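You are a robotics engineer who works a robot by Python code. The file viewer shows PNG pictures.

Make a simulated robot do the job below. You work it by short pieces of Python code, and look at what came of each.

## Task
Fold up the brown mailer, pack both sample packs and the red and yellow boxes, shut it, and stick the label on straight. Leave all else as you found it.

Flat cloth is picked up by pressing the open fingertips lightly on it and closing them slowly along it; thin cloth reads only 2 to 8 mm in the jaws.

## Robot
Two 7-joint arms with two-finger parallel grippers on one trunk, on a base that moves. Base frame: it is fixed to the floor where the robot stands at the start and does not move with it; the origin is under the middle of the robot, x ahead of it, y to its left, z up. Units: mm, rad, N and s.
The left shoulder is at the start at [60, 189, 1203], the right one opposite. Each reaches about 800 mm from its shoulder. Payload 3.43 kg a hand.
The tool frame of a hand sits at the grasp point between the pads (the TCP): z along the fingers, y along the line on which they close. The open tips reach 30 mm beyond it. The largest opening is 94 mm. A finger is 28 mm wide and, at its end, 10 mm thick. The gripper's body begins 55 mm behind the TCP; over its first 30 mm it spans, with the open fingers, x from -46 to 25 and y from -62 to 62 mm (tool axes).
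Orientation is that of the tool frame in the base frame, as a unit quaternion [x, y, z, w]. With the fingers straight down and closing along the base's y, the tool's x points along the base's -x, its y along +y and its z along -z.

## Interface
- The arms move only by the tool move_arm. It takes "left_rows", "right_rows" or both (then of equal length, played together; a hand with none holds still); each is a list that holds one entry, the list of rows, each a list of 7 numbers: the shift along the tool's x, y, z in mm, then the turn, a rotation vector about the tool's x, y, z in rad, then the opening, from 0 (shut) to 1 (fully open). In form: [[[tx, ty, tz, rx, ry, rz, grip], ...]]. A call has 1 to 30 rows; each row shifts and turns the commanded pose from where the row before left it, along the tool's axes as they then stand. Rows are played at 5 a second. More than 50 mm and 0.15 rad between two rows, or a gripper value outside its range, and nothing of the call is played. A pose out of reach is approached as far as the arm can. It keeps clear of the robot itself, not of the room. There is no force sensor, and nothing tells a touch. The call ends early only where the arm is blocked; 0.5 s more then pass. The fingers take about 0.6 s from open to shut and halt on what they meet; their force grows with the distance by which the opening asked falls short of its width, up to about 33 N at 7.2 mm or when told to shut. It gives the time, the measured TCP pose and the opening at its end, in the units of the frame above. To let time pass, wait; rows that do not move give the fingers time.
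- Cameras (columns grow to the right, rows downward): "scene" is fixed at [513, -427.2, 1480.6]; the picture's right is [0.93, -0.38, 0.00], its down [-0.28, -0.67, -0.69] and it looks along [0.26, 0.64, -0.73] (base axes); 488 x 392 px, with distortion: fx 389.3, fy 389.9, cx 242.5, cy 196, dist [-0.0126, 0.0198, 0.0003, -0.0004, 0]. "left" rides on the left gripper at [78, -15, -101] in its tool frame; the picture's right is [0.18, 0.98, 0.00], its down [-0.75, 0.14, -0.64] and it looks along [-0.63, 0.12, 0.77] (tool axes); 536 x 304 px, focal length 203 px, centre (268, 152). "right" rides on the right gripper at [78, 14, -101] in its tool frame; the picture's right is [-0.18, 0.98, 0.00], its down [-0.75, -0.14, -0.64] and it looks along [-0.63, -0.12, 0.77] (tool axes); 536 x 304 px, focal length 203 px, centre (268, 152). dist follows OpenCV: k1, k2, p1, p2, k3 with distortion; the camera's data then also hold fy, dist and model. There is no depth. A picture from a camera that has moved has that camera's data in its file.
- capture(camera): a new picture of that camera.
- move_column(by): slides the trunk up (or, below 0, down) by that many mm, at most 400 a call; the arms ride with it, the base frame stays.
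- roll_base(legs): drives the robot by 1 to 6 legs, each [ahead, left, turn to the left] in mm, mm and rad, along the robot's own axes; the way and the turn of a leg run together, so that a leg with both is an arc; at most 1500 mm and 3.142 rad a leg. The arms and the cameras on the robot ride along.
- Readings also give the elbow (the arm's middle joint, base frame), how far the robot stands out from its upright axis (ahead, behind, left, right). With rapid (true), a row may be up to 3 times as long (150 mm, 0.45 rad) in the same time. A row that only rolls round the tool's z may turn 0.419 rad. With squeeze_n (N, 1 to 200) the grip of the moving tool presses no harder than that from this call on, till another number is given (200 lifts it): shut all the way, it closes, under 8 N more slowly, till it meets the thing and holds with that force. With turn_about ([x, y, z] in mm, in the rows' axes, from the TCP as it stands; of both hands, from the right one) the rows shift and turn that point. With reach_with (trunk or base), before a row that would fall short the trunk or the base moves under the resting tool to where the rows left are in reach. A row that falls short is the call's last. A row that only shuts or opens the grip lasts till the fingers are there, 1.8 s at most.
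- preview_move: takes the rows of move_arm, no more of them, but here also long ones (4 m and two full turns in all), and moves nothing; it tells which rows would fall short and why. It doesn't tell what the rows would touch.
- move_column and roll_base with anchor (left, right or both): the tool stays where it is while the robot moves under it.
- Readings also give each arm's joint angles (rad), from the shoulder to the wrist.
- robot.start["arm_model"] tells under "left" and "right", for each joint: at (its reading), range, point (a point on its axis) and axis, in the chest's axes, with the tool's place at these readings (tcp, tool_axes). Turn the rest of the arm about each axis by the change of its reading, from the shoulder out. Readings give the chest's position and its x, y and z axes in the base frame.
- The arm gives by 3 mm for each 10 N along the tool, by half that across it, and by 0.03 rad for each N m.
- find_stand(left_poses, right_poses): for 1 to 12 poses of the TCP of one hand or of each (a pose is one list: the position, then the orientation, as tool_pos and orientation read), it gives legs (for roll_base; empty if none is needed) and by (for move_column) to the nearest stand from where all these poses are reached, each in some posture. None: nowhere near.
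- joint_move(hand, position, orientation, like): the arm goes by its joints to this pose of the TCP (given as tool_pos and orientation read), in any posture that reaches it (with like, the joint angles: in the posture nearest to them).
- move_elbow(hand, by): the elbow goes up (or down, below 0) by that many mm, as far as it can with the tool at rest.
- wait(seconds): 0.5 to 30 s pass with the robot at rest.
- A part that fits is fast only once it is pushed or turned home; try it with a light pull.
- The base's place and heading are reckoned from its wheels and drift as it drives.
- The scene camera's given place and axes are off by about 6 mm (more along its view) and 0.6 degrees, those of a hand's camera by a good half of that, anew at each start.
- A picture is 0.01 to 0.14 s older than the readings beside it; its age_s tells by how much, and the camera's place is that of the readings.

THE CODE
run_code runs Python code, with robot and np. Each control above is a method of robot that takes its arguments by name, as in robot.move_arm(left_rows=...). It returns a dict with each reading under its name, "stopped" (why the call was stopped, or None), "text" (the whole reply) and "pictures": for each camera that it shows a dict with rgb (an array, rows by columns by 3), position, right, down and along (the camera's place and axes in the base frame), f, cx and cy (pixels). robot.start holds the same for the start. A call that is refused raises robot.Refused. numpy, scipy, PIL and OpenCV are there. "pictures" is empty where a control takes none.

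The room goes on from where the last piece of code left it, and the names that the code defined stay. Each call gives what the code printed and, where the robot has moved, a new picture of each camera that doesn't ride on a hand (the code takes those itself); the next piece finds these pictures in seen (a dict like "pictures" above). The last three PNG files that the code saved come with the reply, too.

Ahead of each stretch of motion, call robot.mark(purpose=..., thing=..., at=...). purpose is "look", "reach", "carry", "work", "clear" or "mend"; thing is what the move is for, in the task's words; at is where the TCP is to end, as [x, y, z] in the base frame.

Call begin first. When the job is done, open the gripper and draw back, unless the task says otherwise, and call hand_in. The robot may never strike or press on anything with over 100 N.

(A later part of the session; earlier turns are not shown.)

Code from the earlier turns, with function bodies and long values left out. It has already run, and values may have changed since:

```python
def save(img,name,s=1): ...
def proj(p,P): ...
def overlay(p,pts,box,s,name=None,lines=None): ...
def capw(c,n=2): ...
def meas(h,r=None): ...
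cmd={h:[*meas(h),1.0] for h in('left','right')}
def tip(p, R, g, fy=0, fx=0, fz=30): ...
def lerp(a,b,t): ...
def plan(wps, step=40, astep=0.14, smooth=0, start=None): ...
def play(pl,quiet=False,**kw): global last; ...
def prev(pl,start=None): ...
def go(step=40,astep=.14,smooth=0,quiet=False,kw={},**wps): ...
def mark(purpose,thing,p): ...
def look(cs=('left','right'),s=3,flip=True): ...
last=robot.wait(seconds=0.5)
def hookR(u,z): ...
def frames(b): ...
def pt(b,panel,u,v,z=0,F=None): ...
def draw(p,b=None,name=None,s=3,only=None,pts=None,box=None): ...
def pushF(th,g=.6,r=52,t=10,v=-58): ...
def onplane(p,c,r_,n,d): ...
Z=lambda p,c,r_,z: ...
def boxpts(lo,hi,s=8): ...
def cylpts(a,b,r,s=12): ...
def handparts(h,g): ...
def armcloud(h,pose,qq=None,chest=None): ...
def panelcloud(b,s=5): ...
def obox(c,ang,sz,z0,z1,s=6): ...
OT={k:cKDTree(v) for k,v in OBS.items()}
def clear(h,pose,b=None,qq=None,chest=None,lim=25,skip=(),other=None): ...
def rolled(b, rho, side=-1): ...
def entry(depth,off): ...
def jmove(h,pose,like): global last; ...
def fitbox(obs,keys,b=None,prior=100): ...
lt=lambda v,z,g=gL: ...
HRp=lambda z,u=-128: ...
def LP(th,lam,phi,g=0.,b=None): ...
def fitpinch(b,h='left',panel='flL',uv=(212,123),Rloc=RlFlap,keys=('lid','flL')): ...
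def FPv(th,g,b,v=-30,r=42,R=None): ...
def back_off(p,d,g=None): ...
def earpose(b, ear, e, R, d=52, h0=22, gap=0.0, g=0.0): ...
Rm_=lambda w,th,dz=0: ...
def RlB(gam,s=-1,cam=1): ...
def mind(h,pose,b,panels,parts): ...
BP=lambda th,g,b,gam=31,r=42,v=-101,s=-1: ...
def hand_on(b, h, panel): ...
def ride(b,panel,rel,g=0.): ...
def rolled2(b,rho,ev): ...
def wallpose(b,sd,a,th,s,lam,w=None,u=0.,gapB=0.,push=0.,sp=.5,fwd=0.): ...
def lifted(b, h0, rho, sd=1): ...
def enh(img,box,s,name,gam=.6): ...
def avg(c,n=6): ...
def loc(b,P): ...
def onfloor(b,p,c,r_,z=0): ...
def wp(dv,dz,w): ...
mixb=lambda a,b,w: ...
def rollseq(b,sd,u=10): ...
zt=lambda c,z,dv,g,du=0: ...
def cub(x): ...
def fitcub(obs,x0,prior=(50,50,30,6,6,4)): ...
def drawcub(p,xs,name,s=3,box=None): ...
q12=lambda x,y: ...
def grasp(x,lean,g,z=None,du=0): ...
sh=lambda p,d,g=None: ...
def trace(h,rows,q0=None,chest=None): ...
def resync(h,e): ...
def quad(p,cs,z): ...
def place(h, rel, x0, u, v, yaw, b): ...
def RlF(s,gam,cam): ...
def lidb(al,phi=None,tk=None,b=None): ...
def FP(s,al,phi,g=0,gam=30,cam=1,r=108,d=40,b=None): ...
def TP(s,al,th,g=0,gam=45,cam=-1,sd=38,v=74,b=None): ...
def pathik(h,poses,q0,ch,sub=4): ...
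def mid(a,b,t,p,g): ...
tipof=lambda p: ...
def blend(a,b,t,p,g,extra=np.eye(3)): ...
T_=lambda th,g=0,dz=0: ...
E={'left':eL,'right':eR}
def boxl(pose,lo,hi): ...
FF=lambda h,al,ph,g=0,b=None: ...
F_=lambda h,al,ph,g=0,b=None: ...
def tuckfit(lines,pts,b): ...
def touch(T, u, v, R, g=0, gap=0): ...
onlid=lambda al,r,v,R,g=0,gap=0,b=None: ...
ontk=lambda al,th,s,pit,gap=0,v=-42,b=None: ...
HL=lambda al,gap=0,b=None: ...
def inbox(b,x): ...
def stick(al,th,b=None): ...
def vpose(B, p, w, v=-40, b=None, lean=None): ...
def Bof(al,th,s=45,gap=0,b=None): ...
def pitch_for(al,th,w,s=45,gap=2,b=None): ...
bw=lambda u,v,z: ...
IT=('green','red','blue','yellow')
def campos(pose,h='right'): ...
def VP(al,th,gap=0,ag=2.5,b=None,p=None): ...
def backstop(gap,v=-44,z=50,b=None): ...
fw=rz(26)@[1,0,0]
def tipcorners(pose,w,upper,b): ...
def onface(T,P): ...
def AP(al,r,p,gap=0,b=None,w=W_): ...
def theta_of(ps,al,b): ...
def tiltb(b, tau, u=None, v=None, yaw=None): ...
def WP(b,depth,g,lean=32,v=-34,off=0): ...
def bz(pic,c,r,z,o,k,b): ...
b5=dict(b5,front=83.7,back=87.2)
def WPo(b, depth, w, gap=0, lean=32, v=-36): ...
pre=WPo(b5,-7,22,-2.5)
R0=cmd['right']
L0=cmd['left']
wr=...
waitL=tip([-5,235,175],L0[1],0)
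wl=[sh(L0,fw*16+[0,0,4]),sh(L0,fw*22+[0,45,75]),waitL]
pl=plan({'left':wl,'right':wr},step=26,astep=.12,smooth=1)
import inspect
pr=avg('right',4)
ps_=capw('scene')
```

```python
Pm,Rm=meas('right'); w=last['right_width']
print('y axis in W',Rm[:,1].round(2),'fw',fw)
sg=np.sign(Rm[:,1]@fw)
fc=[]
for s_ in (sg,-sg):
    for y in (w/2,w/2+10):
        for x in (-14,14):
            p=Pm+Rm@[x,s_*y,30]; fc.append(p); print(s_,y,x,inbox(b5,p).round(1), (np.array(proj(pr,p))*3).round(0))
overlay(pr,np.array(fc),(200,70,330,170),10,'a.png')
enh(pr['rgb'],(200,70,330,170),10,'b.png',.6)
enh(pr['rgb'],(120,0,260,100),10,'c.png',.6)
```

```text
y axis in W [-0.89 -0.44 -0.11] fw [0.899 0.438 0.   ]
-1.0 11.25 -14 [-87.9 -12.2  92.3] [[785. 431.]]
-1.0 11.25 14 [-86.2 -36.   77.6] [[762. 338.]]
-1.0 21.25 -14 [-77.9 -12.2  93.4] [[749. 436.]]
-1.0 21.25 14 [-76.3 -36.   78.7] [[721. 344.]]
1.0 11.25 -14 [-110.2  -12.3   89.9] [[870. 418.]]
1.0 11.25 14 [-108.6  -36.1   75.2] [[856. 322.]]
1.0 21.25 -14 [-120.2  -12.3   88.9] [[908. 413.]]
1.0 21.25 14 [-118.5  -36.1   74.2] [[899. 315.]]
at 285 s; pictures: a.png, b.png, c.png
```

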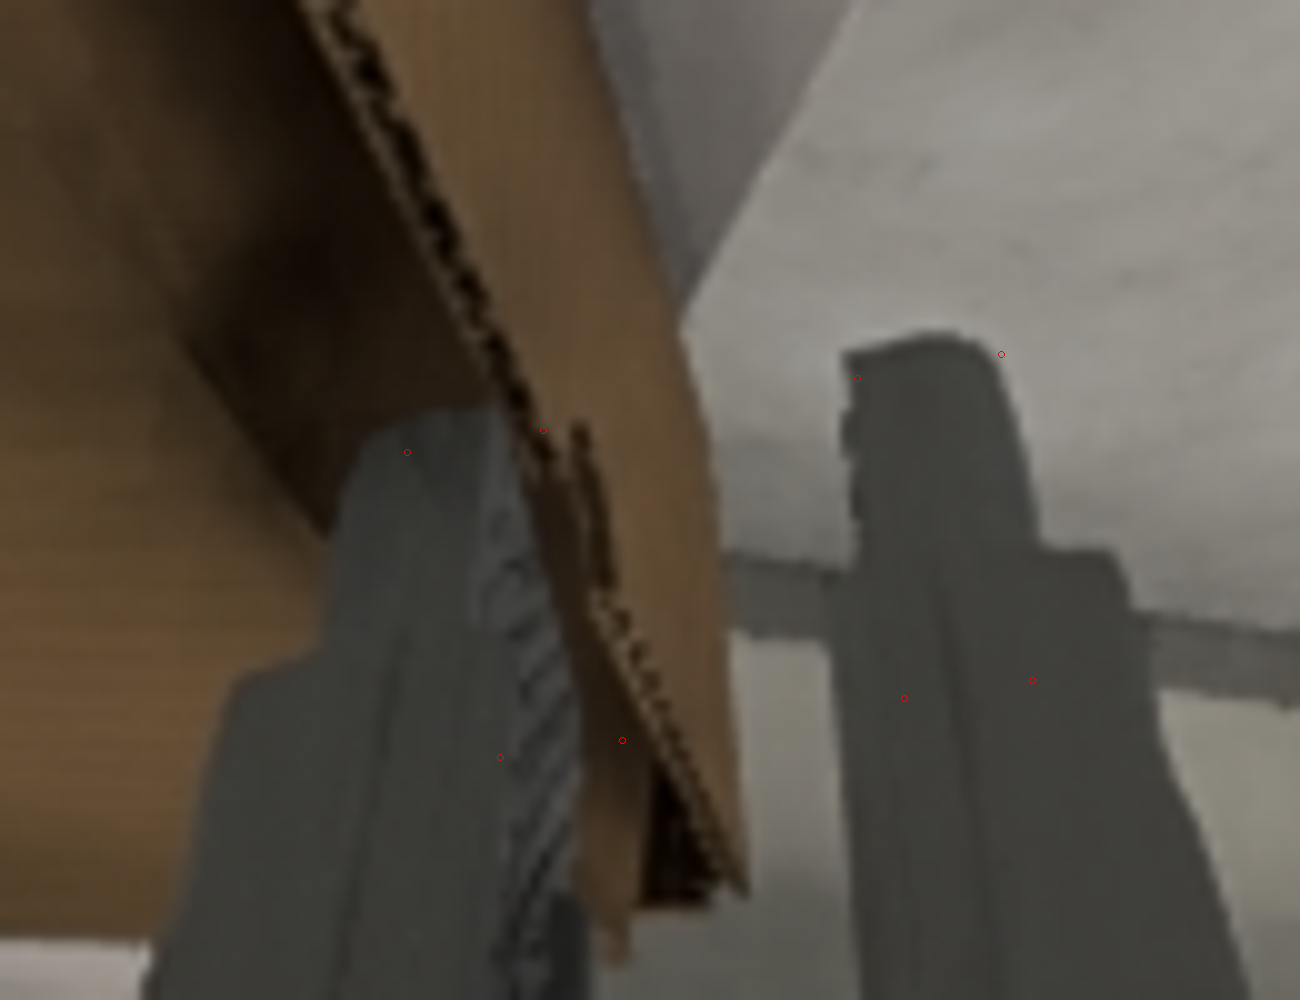

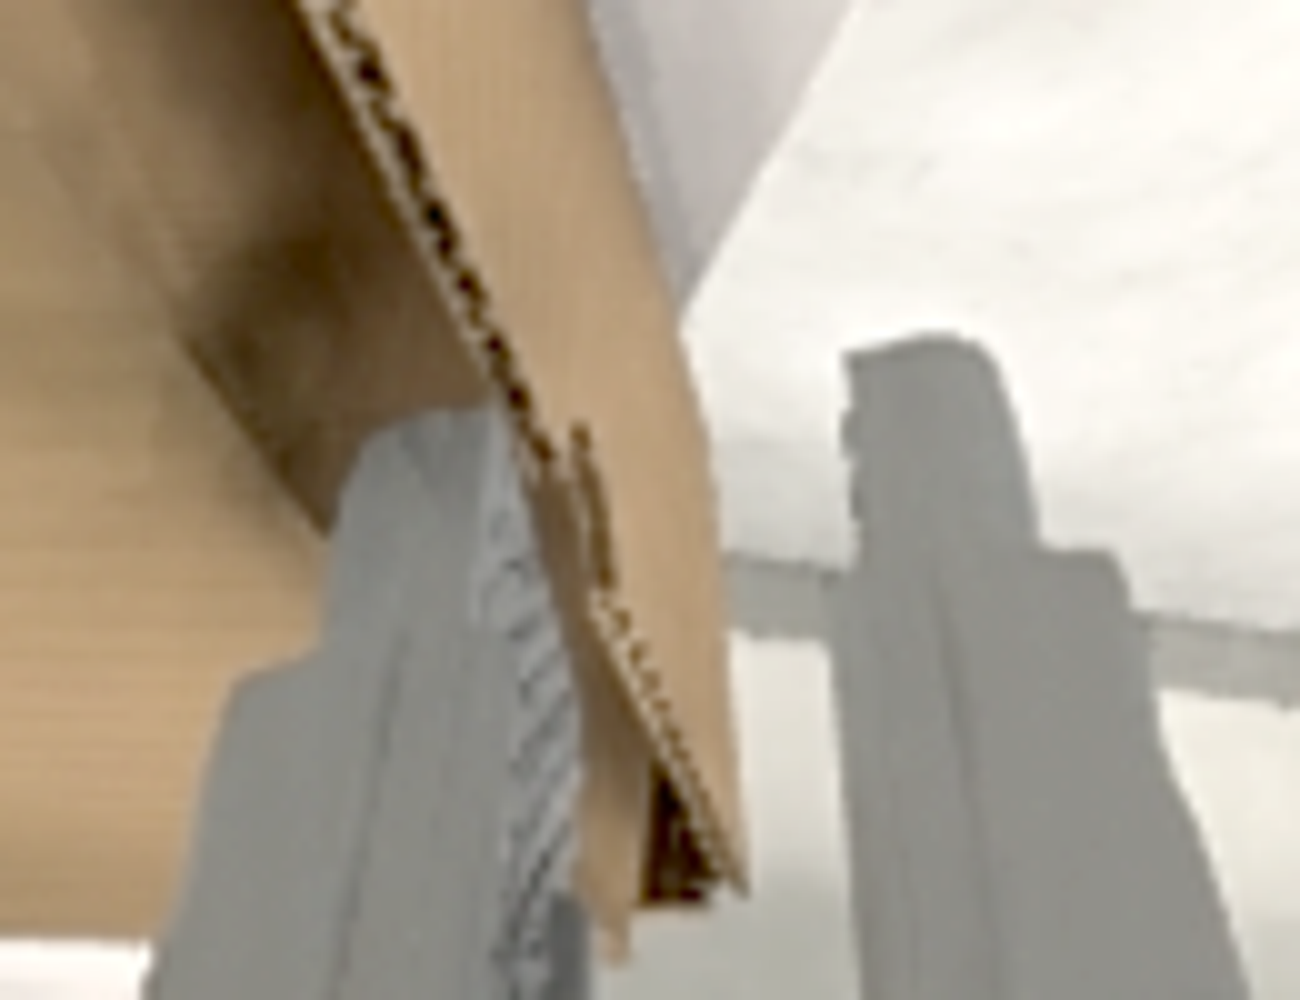

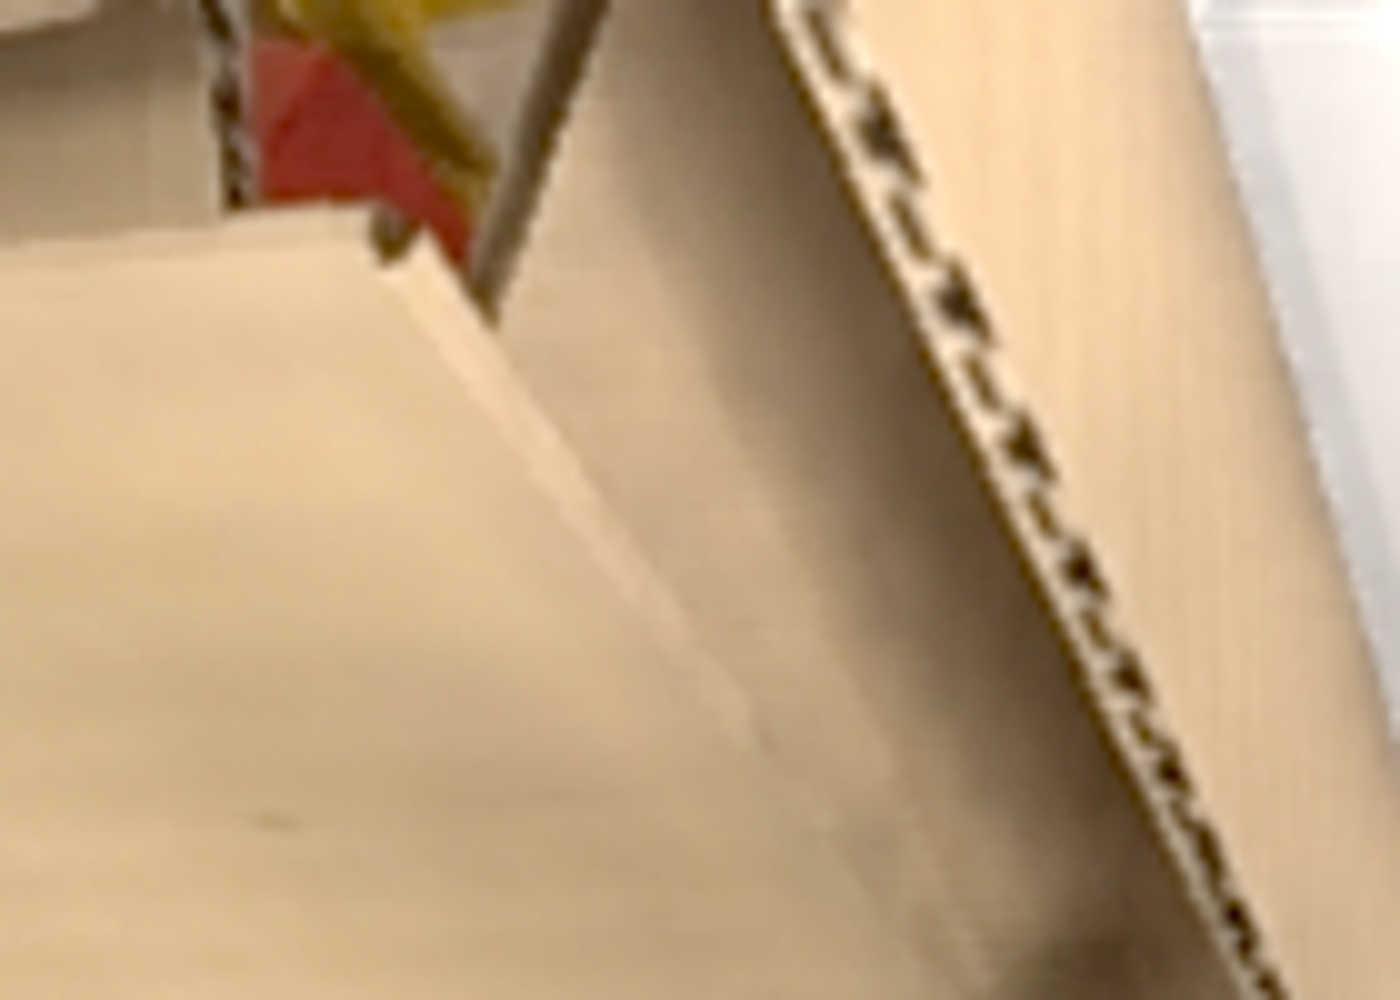

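```python
C=inbox(b5,pr['position']); print('cam',C.round(1))
def rayb(p,c,r,b,z=None,v=None,u=None):
    A=inbox(b,p['position']); B=inbox(b,onplane(p,c,r,60.0)); d=B-A
    t=(z-A[2])/d[2] if z is not None else ((v-A[1])/d[1] if v is not None else (u-A[0])/d[0])
    return A+t*d
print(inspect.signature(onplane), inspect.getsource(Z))
cv=lambda x,y,x0=200,y0=70,s=10:(x0+x/s-.5,y0+y/s-.5)
print('pad corner',rayb(pr,*cv(510,403),b5,z=77.6).round(1),' back corner',rayb(pr,*cv(360,425),b5,z=78.7).round(1))
print('outer pad',rayb(pr,*cv(843,352),b5,z=75.2).round(1))
for x,y in [(300,20),(400,205),(490,378),(590,600),(720,875)]: print('rim in',rayb(pr,*cv(x,y),b5,z=72).round(1))
for x,y in [(365,5),(470,240),(555,440),(745,895)]: print('rim out',rayb(pr,*cv(x,y),b5,z=72).round(1))
for x,y in [(425,235),(500,335),(760,720)]: print('ridge',rayb(pr,*cv(x,y,120,0),b5,z=80).round(1))
for x,y in [(185,335),(330,540)]: print('ridge',rayb(pr,*cv(x,y),b5,z=81).round(1))
```

```text
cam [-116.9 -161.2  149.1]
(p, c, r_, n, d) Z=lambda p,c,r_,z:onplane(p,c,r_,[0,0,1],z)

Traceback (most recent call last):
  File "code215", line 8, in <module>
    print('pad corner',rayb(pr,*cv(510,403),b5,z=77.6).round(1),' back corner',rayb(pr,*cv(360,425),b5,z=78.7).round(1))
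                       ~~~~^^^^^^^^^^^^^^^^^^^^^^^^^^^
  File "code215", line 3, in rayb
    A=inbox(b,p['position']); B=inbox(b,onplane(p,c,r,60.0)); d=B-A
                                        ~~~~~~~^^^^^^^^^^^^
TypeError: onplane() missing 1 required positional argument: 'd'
at 285 s; pictures: none, as the robot has not moved
```

```python
def rayb(p,c,r,b,z=None,v=None,u=None):
    A=inbox(b,p['position']); B=inbox(b,Z(p,c,r,60.0)); d=B-A
    t=(z-A[2])/d[2] if z is not None else ((v-A[1])/d[1] if v is not None else (u-A[0])/d[0])
    return A+t*d
cv=lambda x,y,x0=200,y0=70,s=10:(3*(x0+x/s),3*(y0+y/s))
print('pad corner',rayb(pr,*cv(510,403),b5,z=77.6).round(1),' back corner',rayb(pr,*cv(360,425),b5,z=78.7).round(1))
print('outer pad',rayb(pr,*cv(843,352),b5,z=75.2).round(1))
for x,y in [(300,20),(400,205),(490,378),(590,600),(720,875)]: print('rim in',rayb(pr,*cv(x,y),b5,z=72).round(1))
for x,y in [(365,5),(470,240),(555,440),(745,895)]: print('rim out',rayb(pr,*cv(x,y),b5,z=72).round(1))
for x,y in [(425,235),(500,335),(760,720)]: print('ridge',rayb(pr,*cv(x,y,120,0),b5,z=80).round(1))
for x,y in [(185,335),(330,540)]: print('ridge',rayb(pr,*cv(x,y),b5,z=81).round(1))
```

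```text
pad corner [-84.8 -39.8  77.6]  back corner [-74.2 -40.1  78.7]
outer pad [-107.9  -39.4   75.2]
rim in [-80.5 -72.6  72. ]
rim in [-81.1 -55.4  72. ]
rim in [-81.7 -34.   72. ]
rim in [-81.2   5.2  72. ]
rim in [-81.  93.  72.]
rim out [-84.5 -73.3  72. ]
rim out [-84.6 -51.1  72. ]
rim out [-84.4 -24.4  72. ]
rim out [-83.1 102.7  72. ]
ridge [ -68.  -110.8   80. ]
ridge [ -68.1 -106.4   80. ]
ridge [-67.5 -84.2  80. ]
ridge [-68.1 -56.4  81. ]
ridge [-68.  -27.4  81. ]
at 285 s; pictures: none, as the robot has not moved
```

```python
Tf=frames(b5)['front']; dn=Tf[:3,0]; nn=Tf[:3,2]; print(dn.round(2),nn.round(2))
c0=cmd['right']
a1=sh(c0,nn*3.0+dn*1.5); a2=sh(c0,nn*3.0+dn*11)
mark('mend','mailer front wall',a2[0])
go(right=[a1,a2],step=5)
pr=avg('right',3)
save(pr['rgb'],'right.png',3)
enh(pr['rgb'],(200,70,330,170),10,'b.png',.6)
Pm,Rm=meas('right'); print(inbox(b5,Pm+Rm@[14,-11.25,30]).round(1))
```

```text
[ 0.1   0.05 -0.99] [0.89 0.44 0.11]
left tcp [-12.7 252.1 199.3] err [-5.1  2.3 -1.7] rot [ 0.2 -0.   0.1] w 0.0 q [ 0.18  0.85  0.22  1.33 -2.44 -0.87  1.07]
right tcp [-171.7   34.2   97.7] err [-3.4 -2.   2.6] rot [-0.2  0.1  0.2] w 22.4 q [-0.11  0.86  0.35  1.74 -2.02 -0.63  0.13]
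[-80.9 -37.2  66.2]
at 286 s; pictures: scene, right.png, b.png
```

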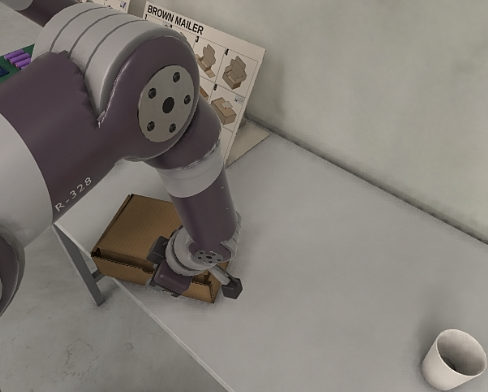

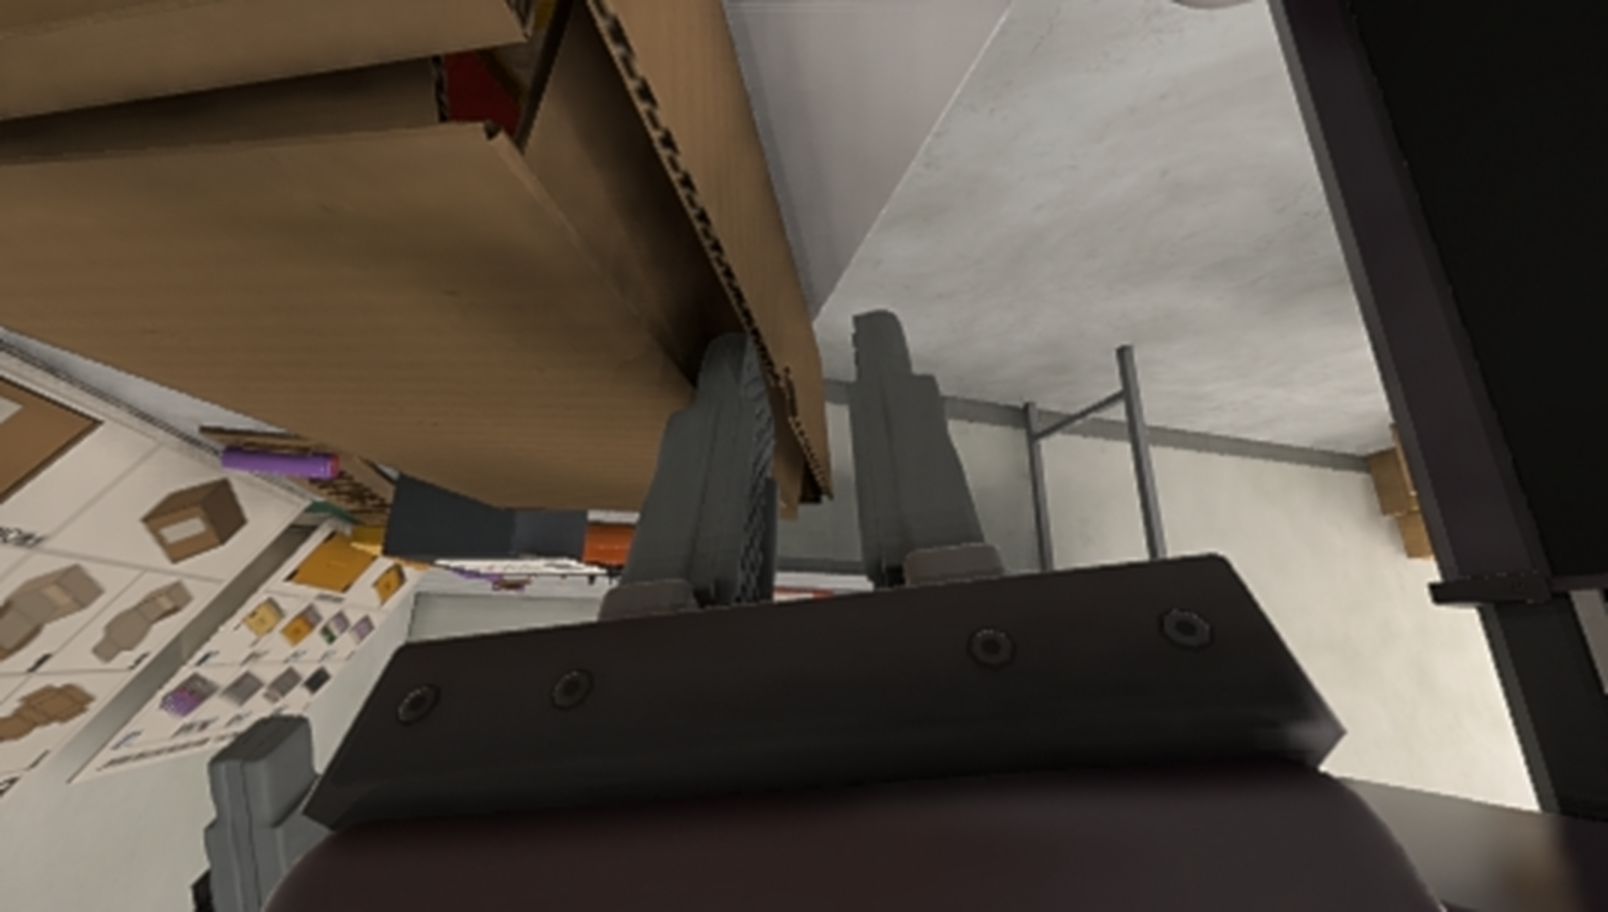

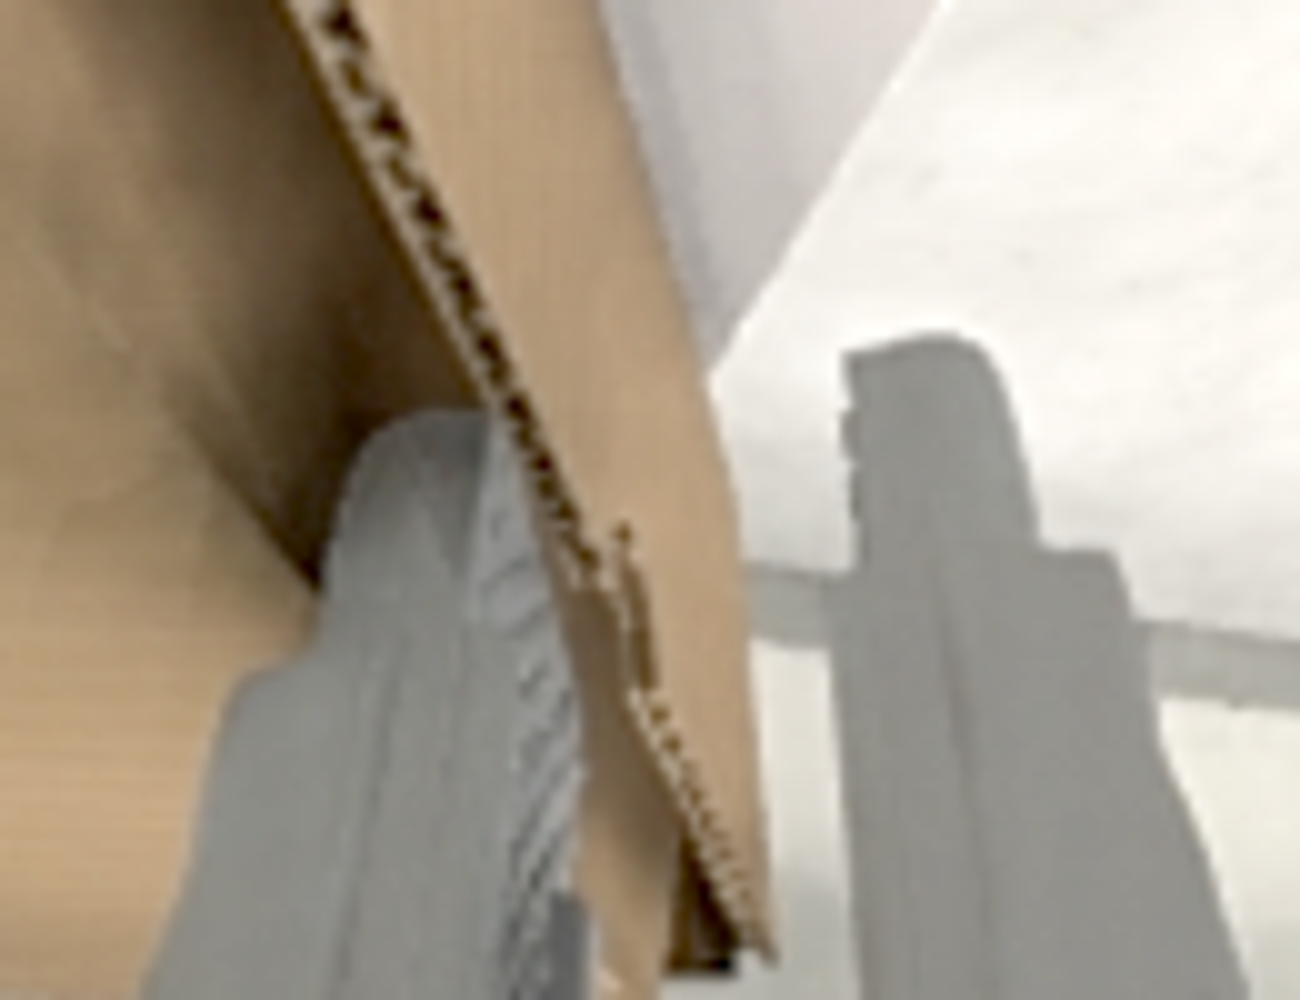

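```python
pr0=pr
c0=cmd['right']
a1=sh(c0,-nn*1.2+dn*3); a2=sh(c0,-nn*1.2+dn*11)
mark('mend','mailer front wall',a2[0])
go(right=[a1,a2],step=4)
pr=avg('right',3)
save(pr['rgb'],'right.png',3)
enh(pr['rgb'],(200,70,330,170),10,'b.png',.6)
draw(pr,b5,'r2.png',only=['front','lid','tuck'])
Pm,Rm=meas('right'); print(inbox(b5,Pm+Rm@[14,-11.25,30]).round(1))
```

```text
left tcp [-11.3 250.  199.8] err [-3.7  0.3 -1.2] rot [ 0.2 -0.   0.1] w 0.0 q [ 0.18  0.85  0.22  1.32 -2.44 -0.88  1.07]
right tcp [-172.1   34.3   88.7] err [-3.8 -2.   4.6] rot [-0.  -0.   0.1] w 22.9 q [-0.11  0.88  0.36  1.72 -2.   -0.62  0.1 ]
[-81.1 -36.9  57.3]
at 287 s; pictures: scene, right.png, b.png, r2.png
```

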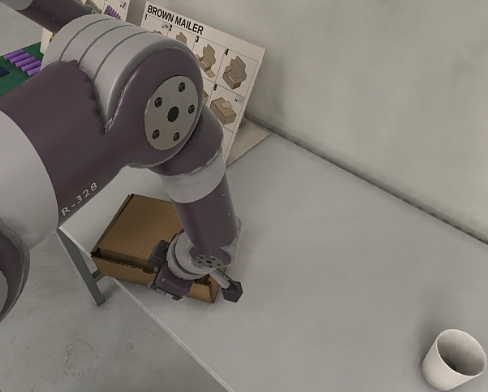

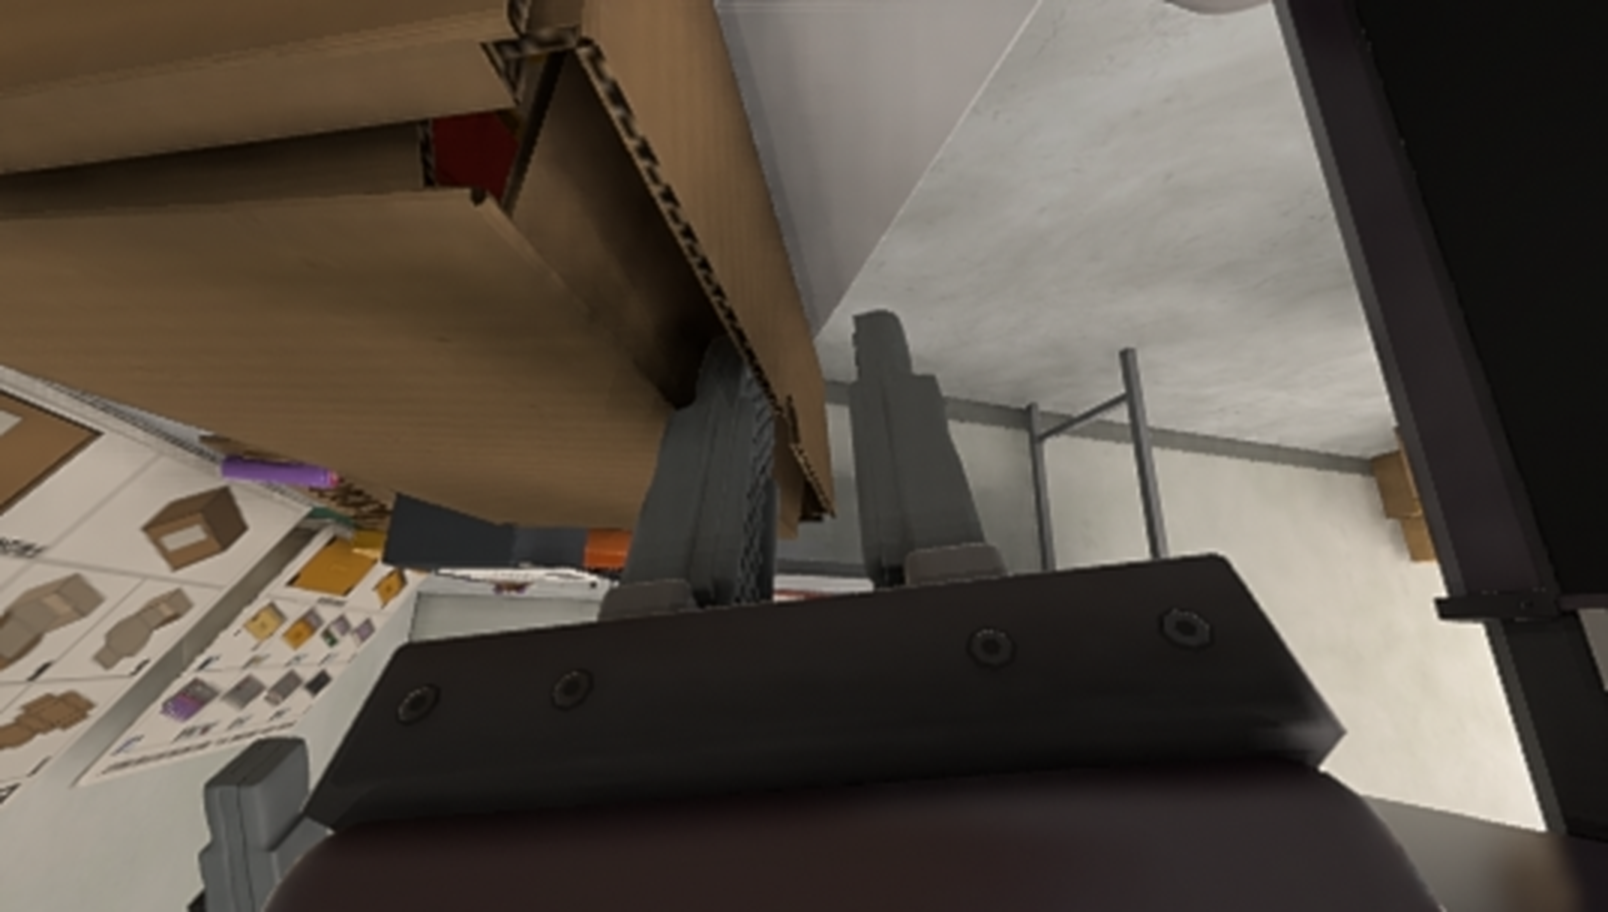

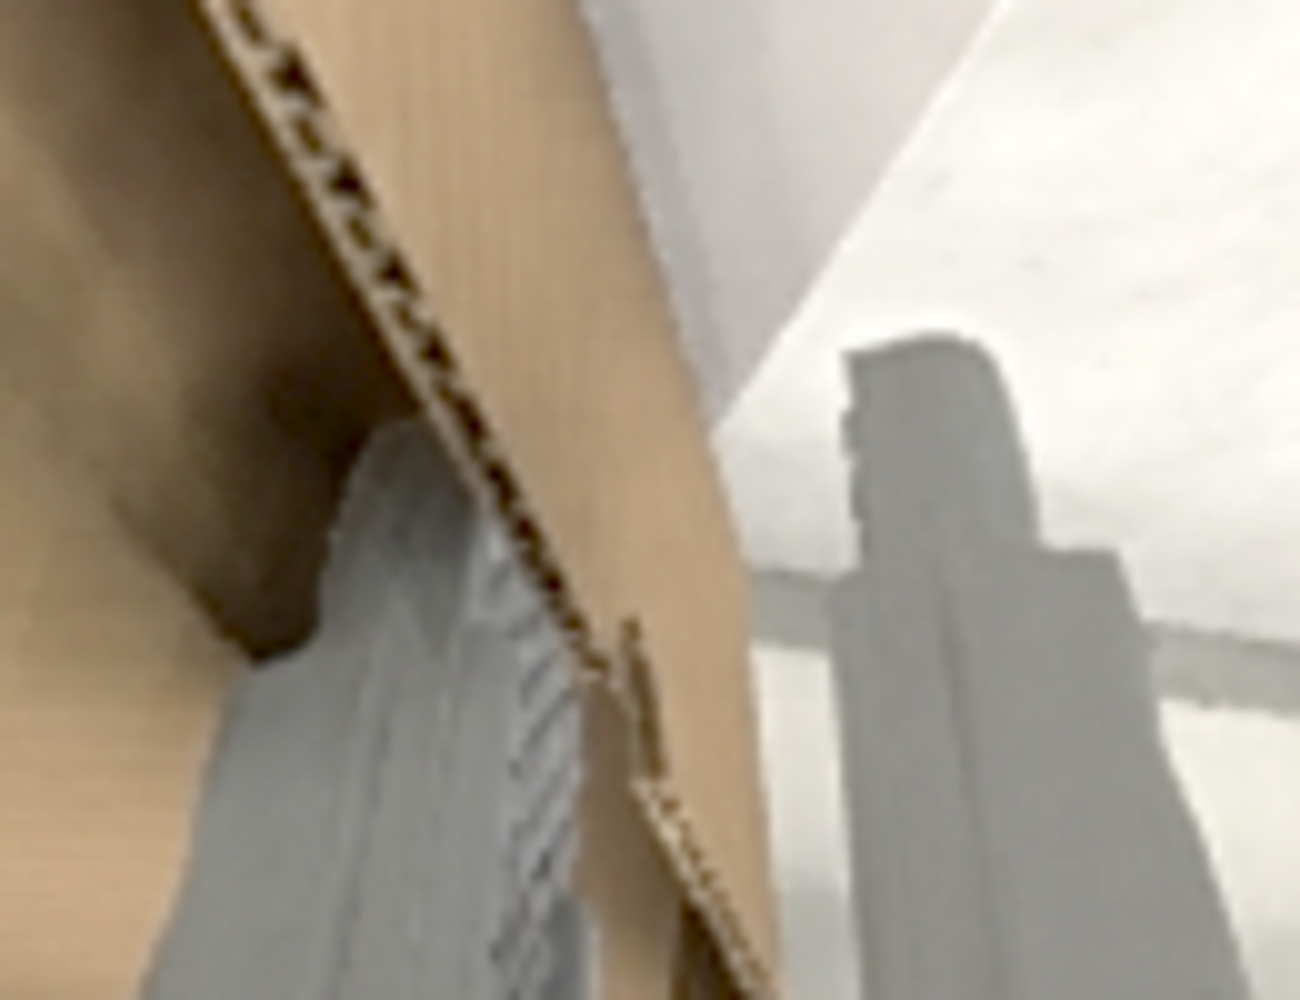

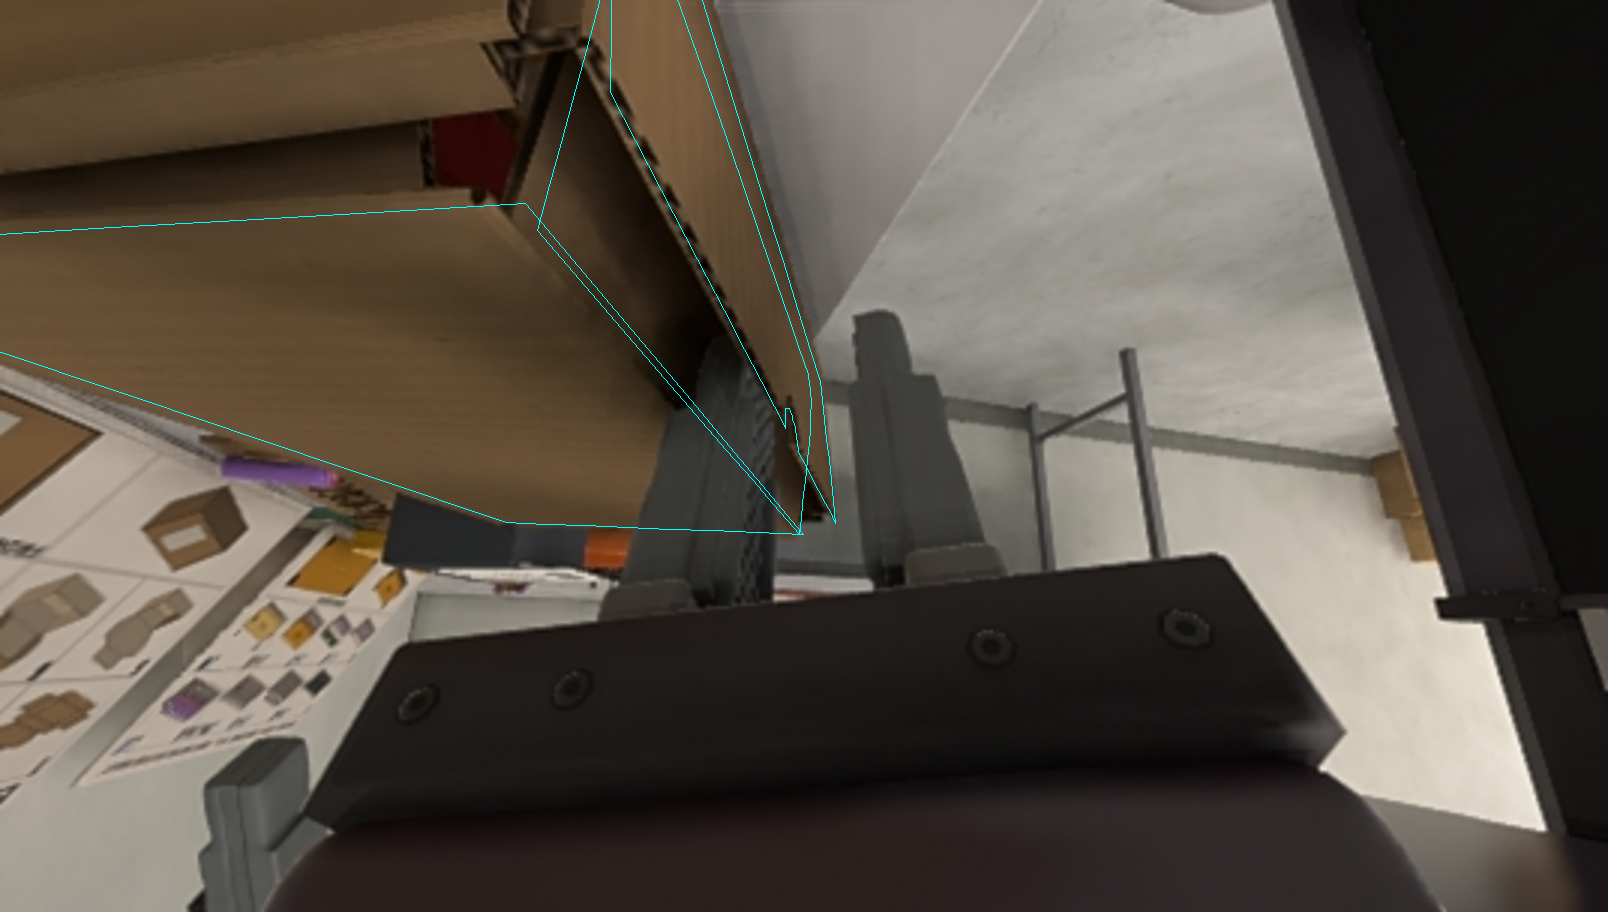

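```python
pr1=pr
c0=cmd['right']
a1=sh(c0,-dn*4.5)
a2=sh(a1,nn*9.5); a2=[a2[0],a2[1],3/94]
a3=[a2[0],a2[1],0]
mark('mend','mailer front wall',a2[0])
rows=[lerp(c0,a1,.5),a1]+[lerp(a1,a2,t) for t in (.33,.66,1)]+[a3]
play({'right':rows})
pr=avg('right',3)
save(pr['rgb'],'right.png',3)
enh(pr['rgb'],(120,0,260,100),10,'c.png',.6)
draw(pr,b5,'r2.png',only=['front','lid','tuck'])
Pm,Rm=meas('right'); print(inbox(b5,Pm+Rm@[14,-1.5,30]).round(1))
```

```text
left tcp [-11.7 250.  199.7] err [-4.1  0.3 -1.3] rot [ 0.2 -0.   0.1] w 0.0 q [ 0.18  0.85  0.22  1.33 -2.44 -0.87  1.07]
right tcp [-164.9   39.3   90.3] err [-4.7 -0.9  0.7] rot [0.1 0.1 0.1] w 2.2 q [-0.12  0.89  0.34  1.7  -2.02 -0.63  0.14]
[-82.3 -35.5  57.8]
at 289 s; pictures: scene, right.png, c.png, r2.png
```

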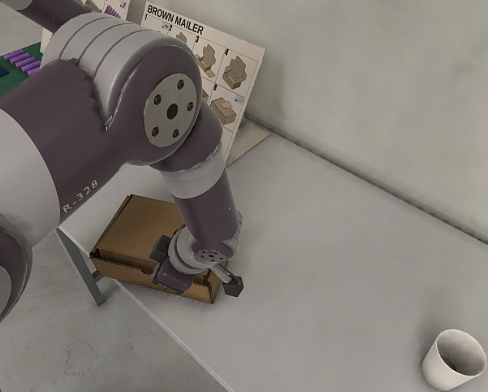

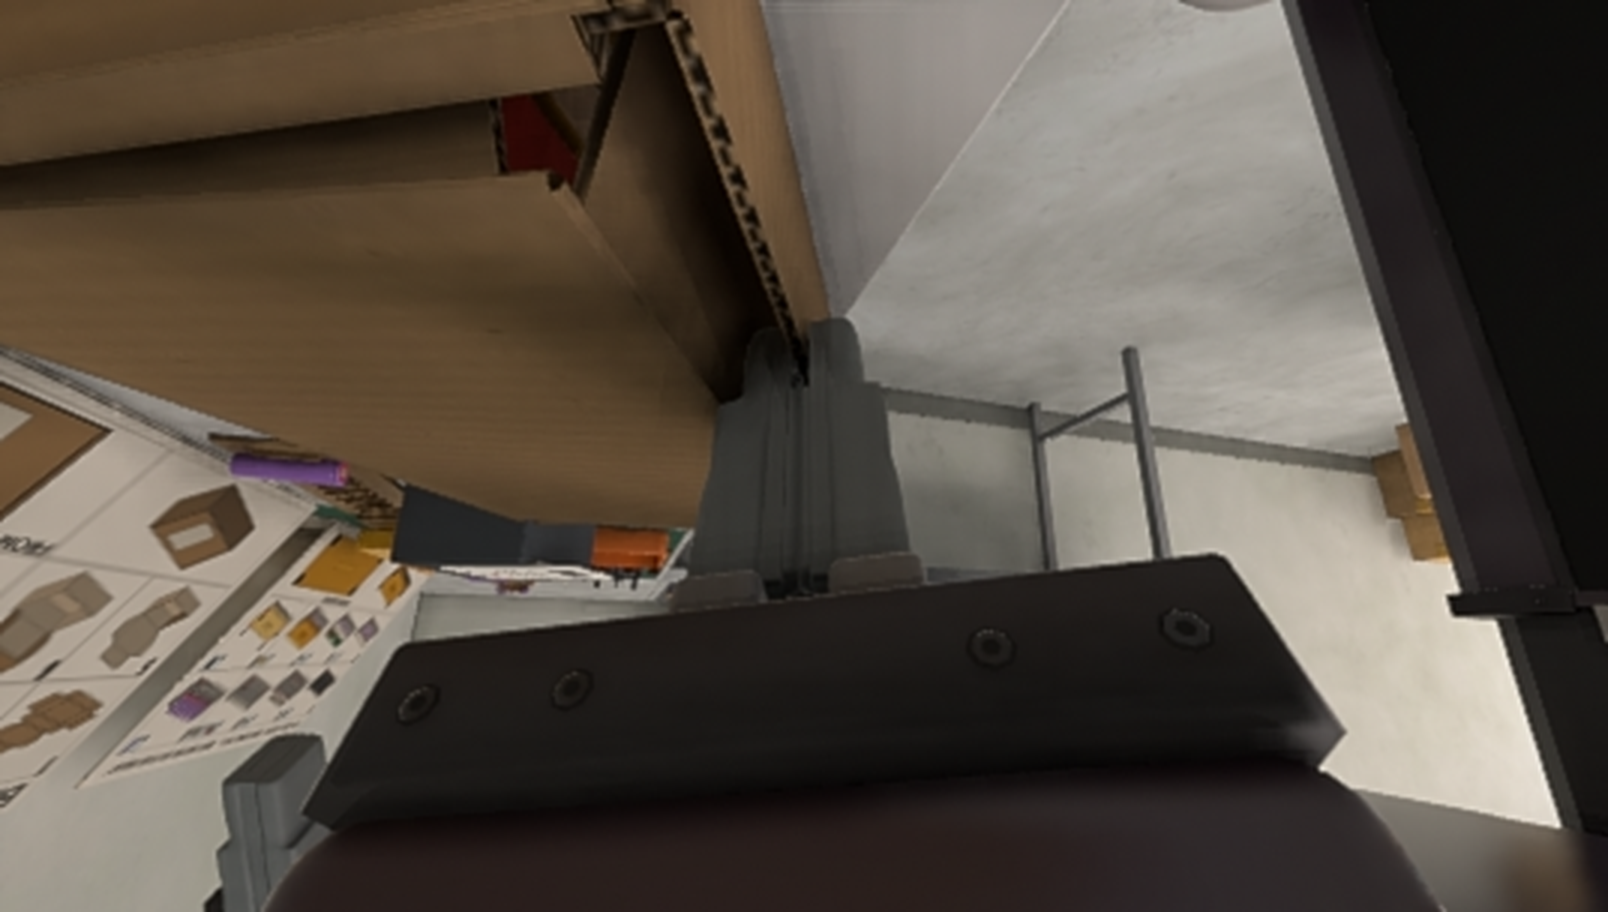

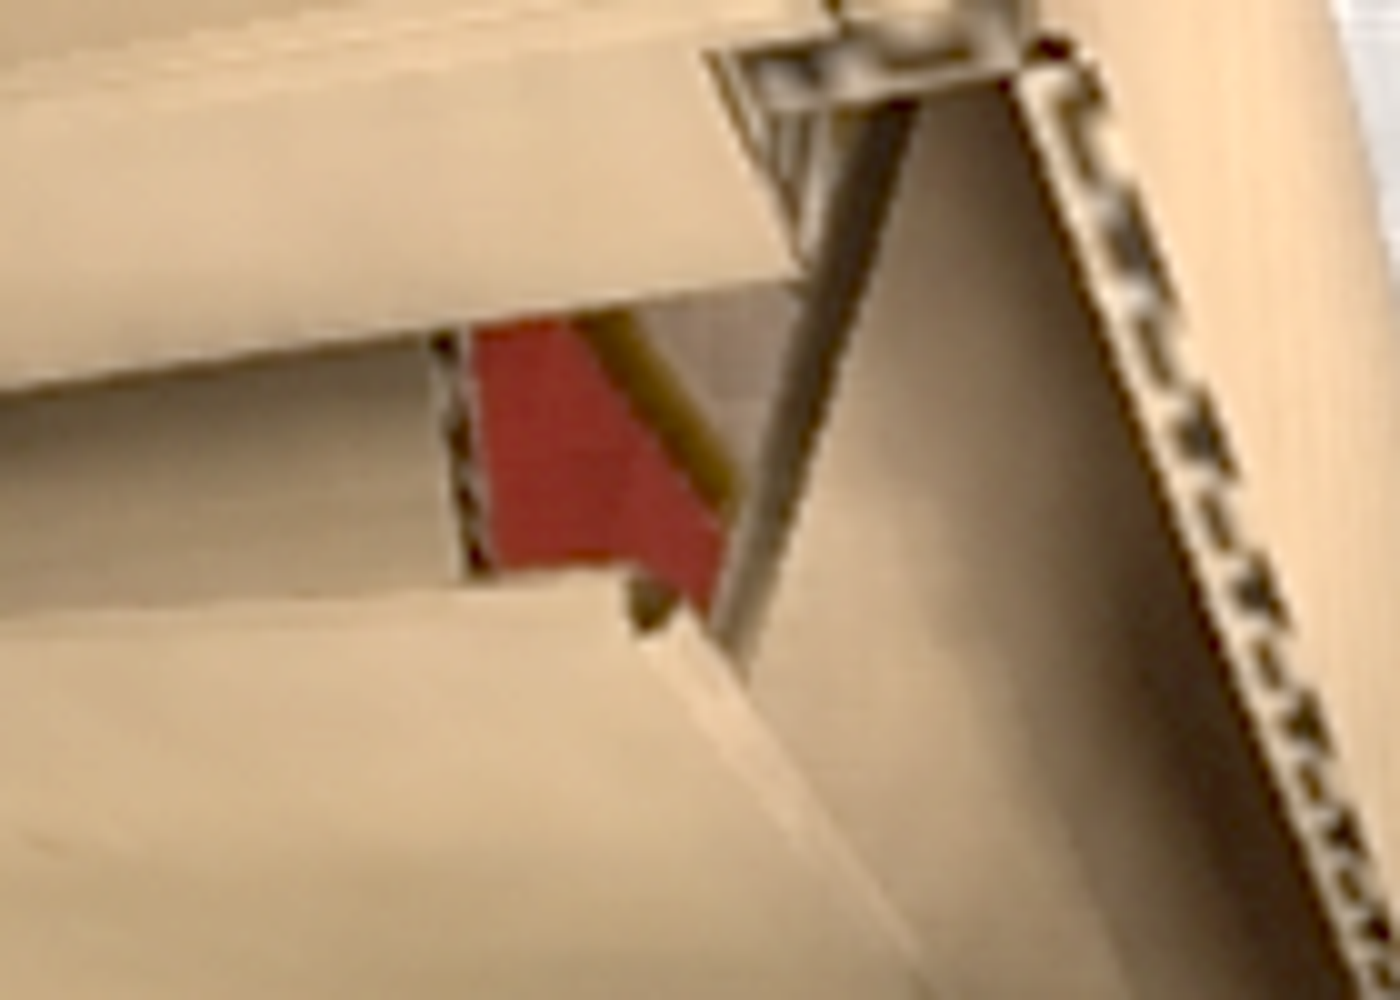

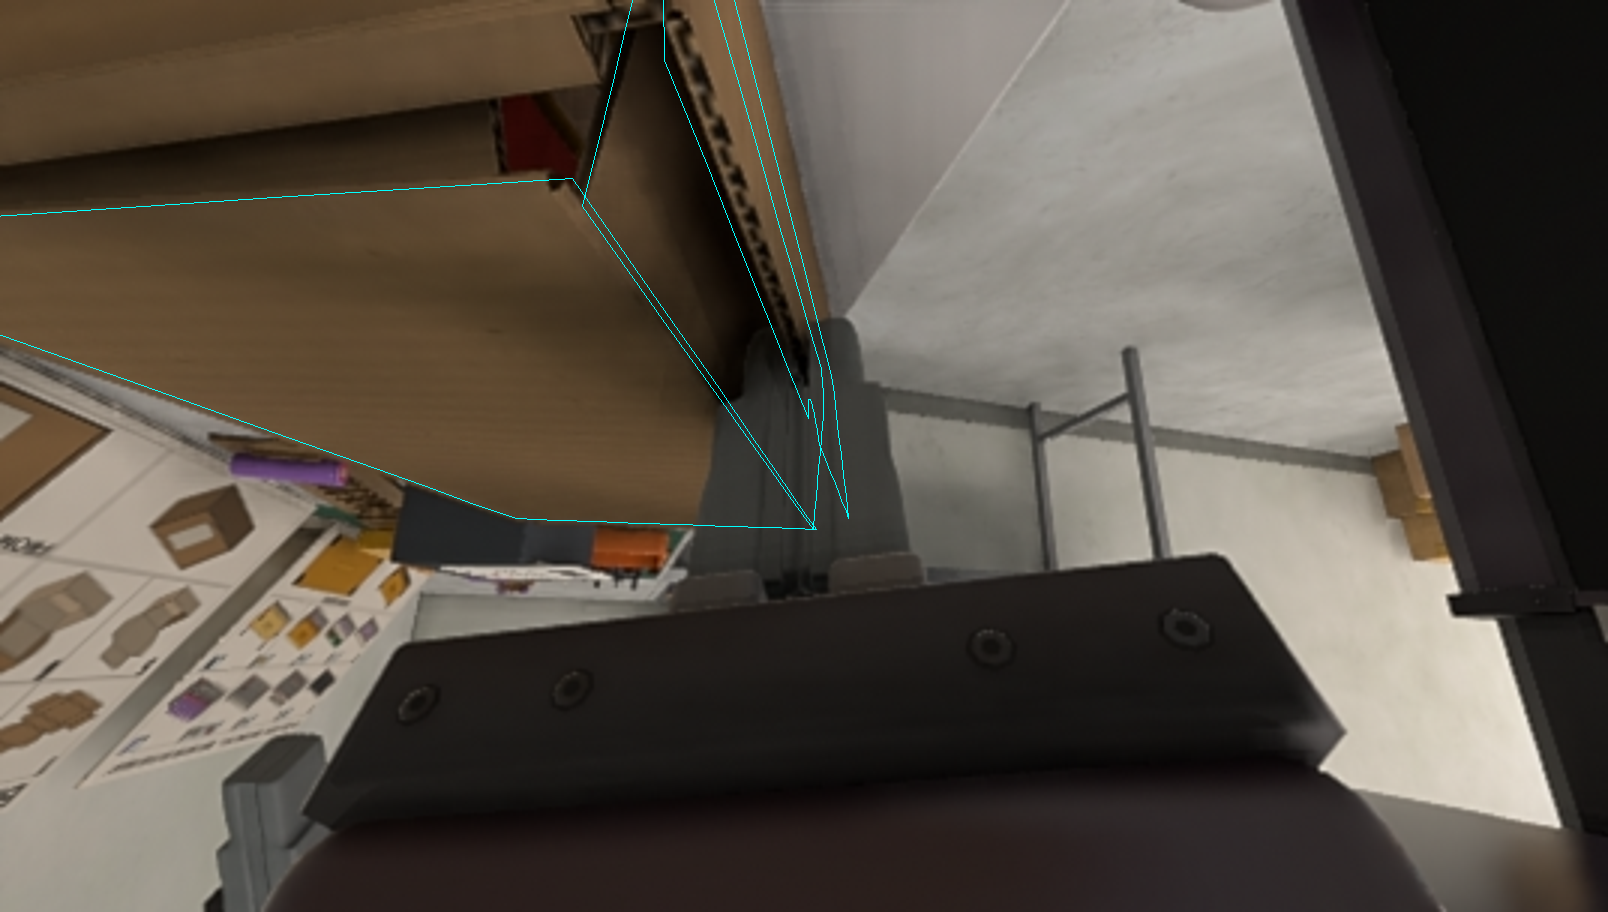

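```python
print(IT)
for k in ['ITEM','items','ITEMS','red','yel','blue','green','RED','YEL','BLU','GRN','cR','cY','cB','cG']:
    if k in globals(): print(k,globals()[k])
print({k:(v.data.max(0)-v.data.min(0)).round(0) for k,v in OT.items()})
b6=dict(b5); b6['u']-=2*fw[0]; b6['v']-=2*fw[1]
def Tb(b): return frames(b)['bot']
g0=[cmd['right'][0].copy(),cmd['right'][1].copy(),0]
def held(bn,b0=b6,g=None):
    g=g or g0
    M=Tb(bn)@np.linalg.inv(Tb(b0)); e=np.array([-4.,-1.5,2.])
    return [(M@[*(g[0]+e),1])[:3]-e,M[:3,:3]@g[1],0]
for tau in (38,45,50):
    pl={'right':[held(tiltb(b6,t)) for t in np.linspace(0,tau,9)[1:]]}
    print(tau,prev(pl)['text'][:300], pl['right'][-1][0].round(0))
print(pathik('right',pl['right'],np.array(last['right_joint angles'])) if True else '')
```

```text
('green', 'red', 'blue', 'yellow')
RED [ 246.336 -263.843   19.957   18.984   78.993   46.013]
YEL [ -86.195 -360.543   -3.827   39.876   69.      15.27 ]
BLU [ 138.  -233.    19.3   51.    57.    14. ]
GRN [ 98.  366.6 -22.6  53.   42.   14. ]
{'card': array([149., 420., 261.]), 'stand': array([143., 148.,  72.]), 'label': array([131., 108.,   3.]), 'cup': array([ 84.,  84., 112.]), 'yellow': array([44., 74., 24.]), 'blue': array([70., 73., 15.]), 'green': array([67., 62., 15.]), 'red': array([65., 89., 30.]), 'wall': array([   0., 1095.,  585.])}
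8 rows: every row is in reach
38 every row is in reach [-78.  80. 170.]
8 rows: right hand would fall short: row 8 (row 8: the arm is stretched; short by 12.0 mm and 0.07 rad; no clear posture reaches the last pose from here; it does with the base 100.0 mm ahead and 0.0 to the left; it does with the tool turned by [0.244, -0.401, -0.209] rad about the base axes; with reach_with the robot looks for a place from which the rows are in reach)
45 right hand would fall short: row 8 (row 8: the arm is stretched; short by 12.0 mm and 0.07 rad; no clear posture reaches the last pose from here; it does with the base 100.0 mm ahead and 0.0 to the left; it does with the tool turned by [0.244, -0.401, -0.209] rad about the base axes; with reach_with [-58.  90. 177.]
8 rows: right hand would fall short: row 7, 8 (row 7: joint 6 at its end (1 is at the shoulder); short by 9.0 mm and 0.035 rad; no clear posture reaches the last pose from here; it does with the base 100.0 mm ahead and 0.0 to the left; it does with the tool turned by [0.227, -0.419, -0.192] rad about the base axes; with reach_with the robot looks for a place from which the rows are in reach)
50 right hand would fall short: row 7, 8 (row 7: joint 6 at its end (1 is at the shoulder); short by 9.0 mm and 0.035 rad; no clear posture reaches the last pose from here; it does with the base 100.0 mm ahead and 0.0 to the left; it does with the tool turned by [0.227, -0.419, -0.192] rad about the ba [-44.  97. 180.]
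Traceback (most recent call last):
  File "code220", line 15, in <module>
    print(pathik('right',pl['right'],np.array(last['right_joint angles'])) if True else '')
          ~~~~~~^^^^^^^^^^^^^^^^^^^^^^^^^^^^^^^^^^^^^^^^^^^^^^^^^^^^^^^^^^
TypeError: pathik() missing 1 required positional argument: 'ch'
at 289 s; pictures: scene
```

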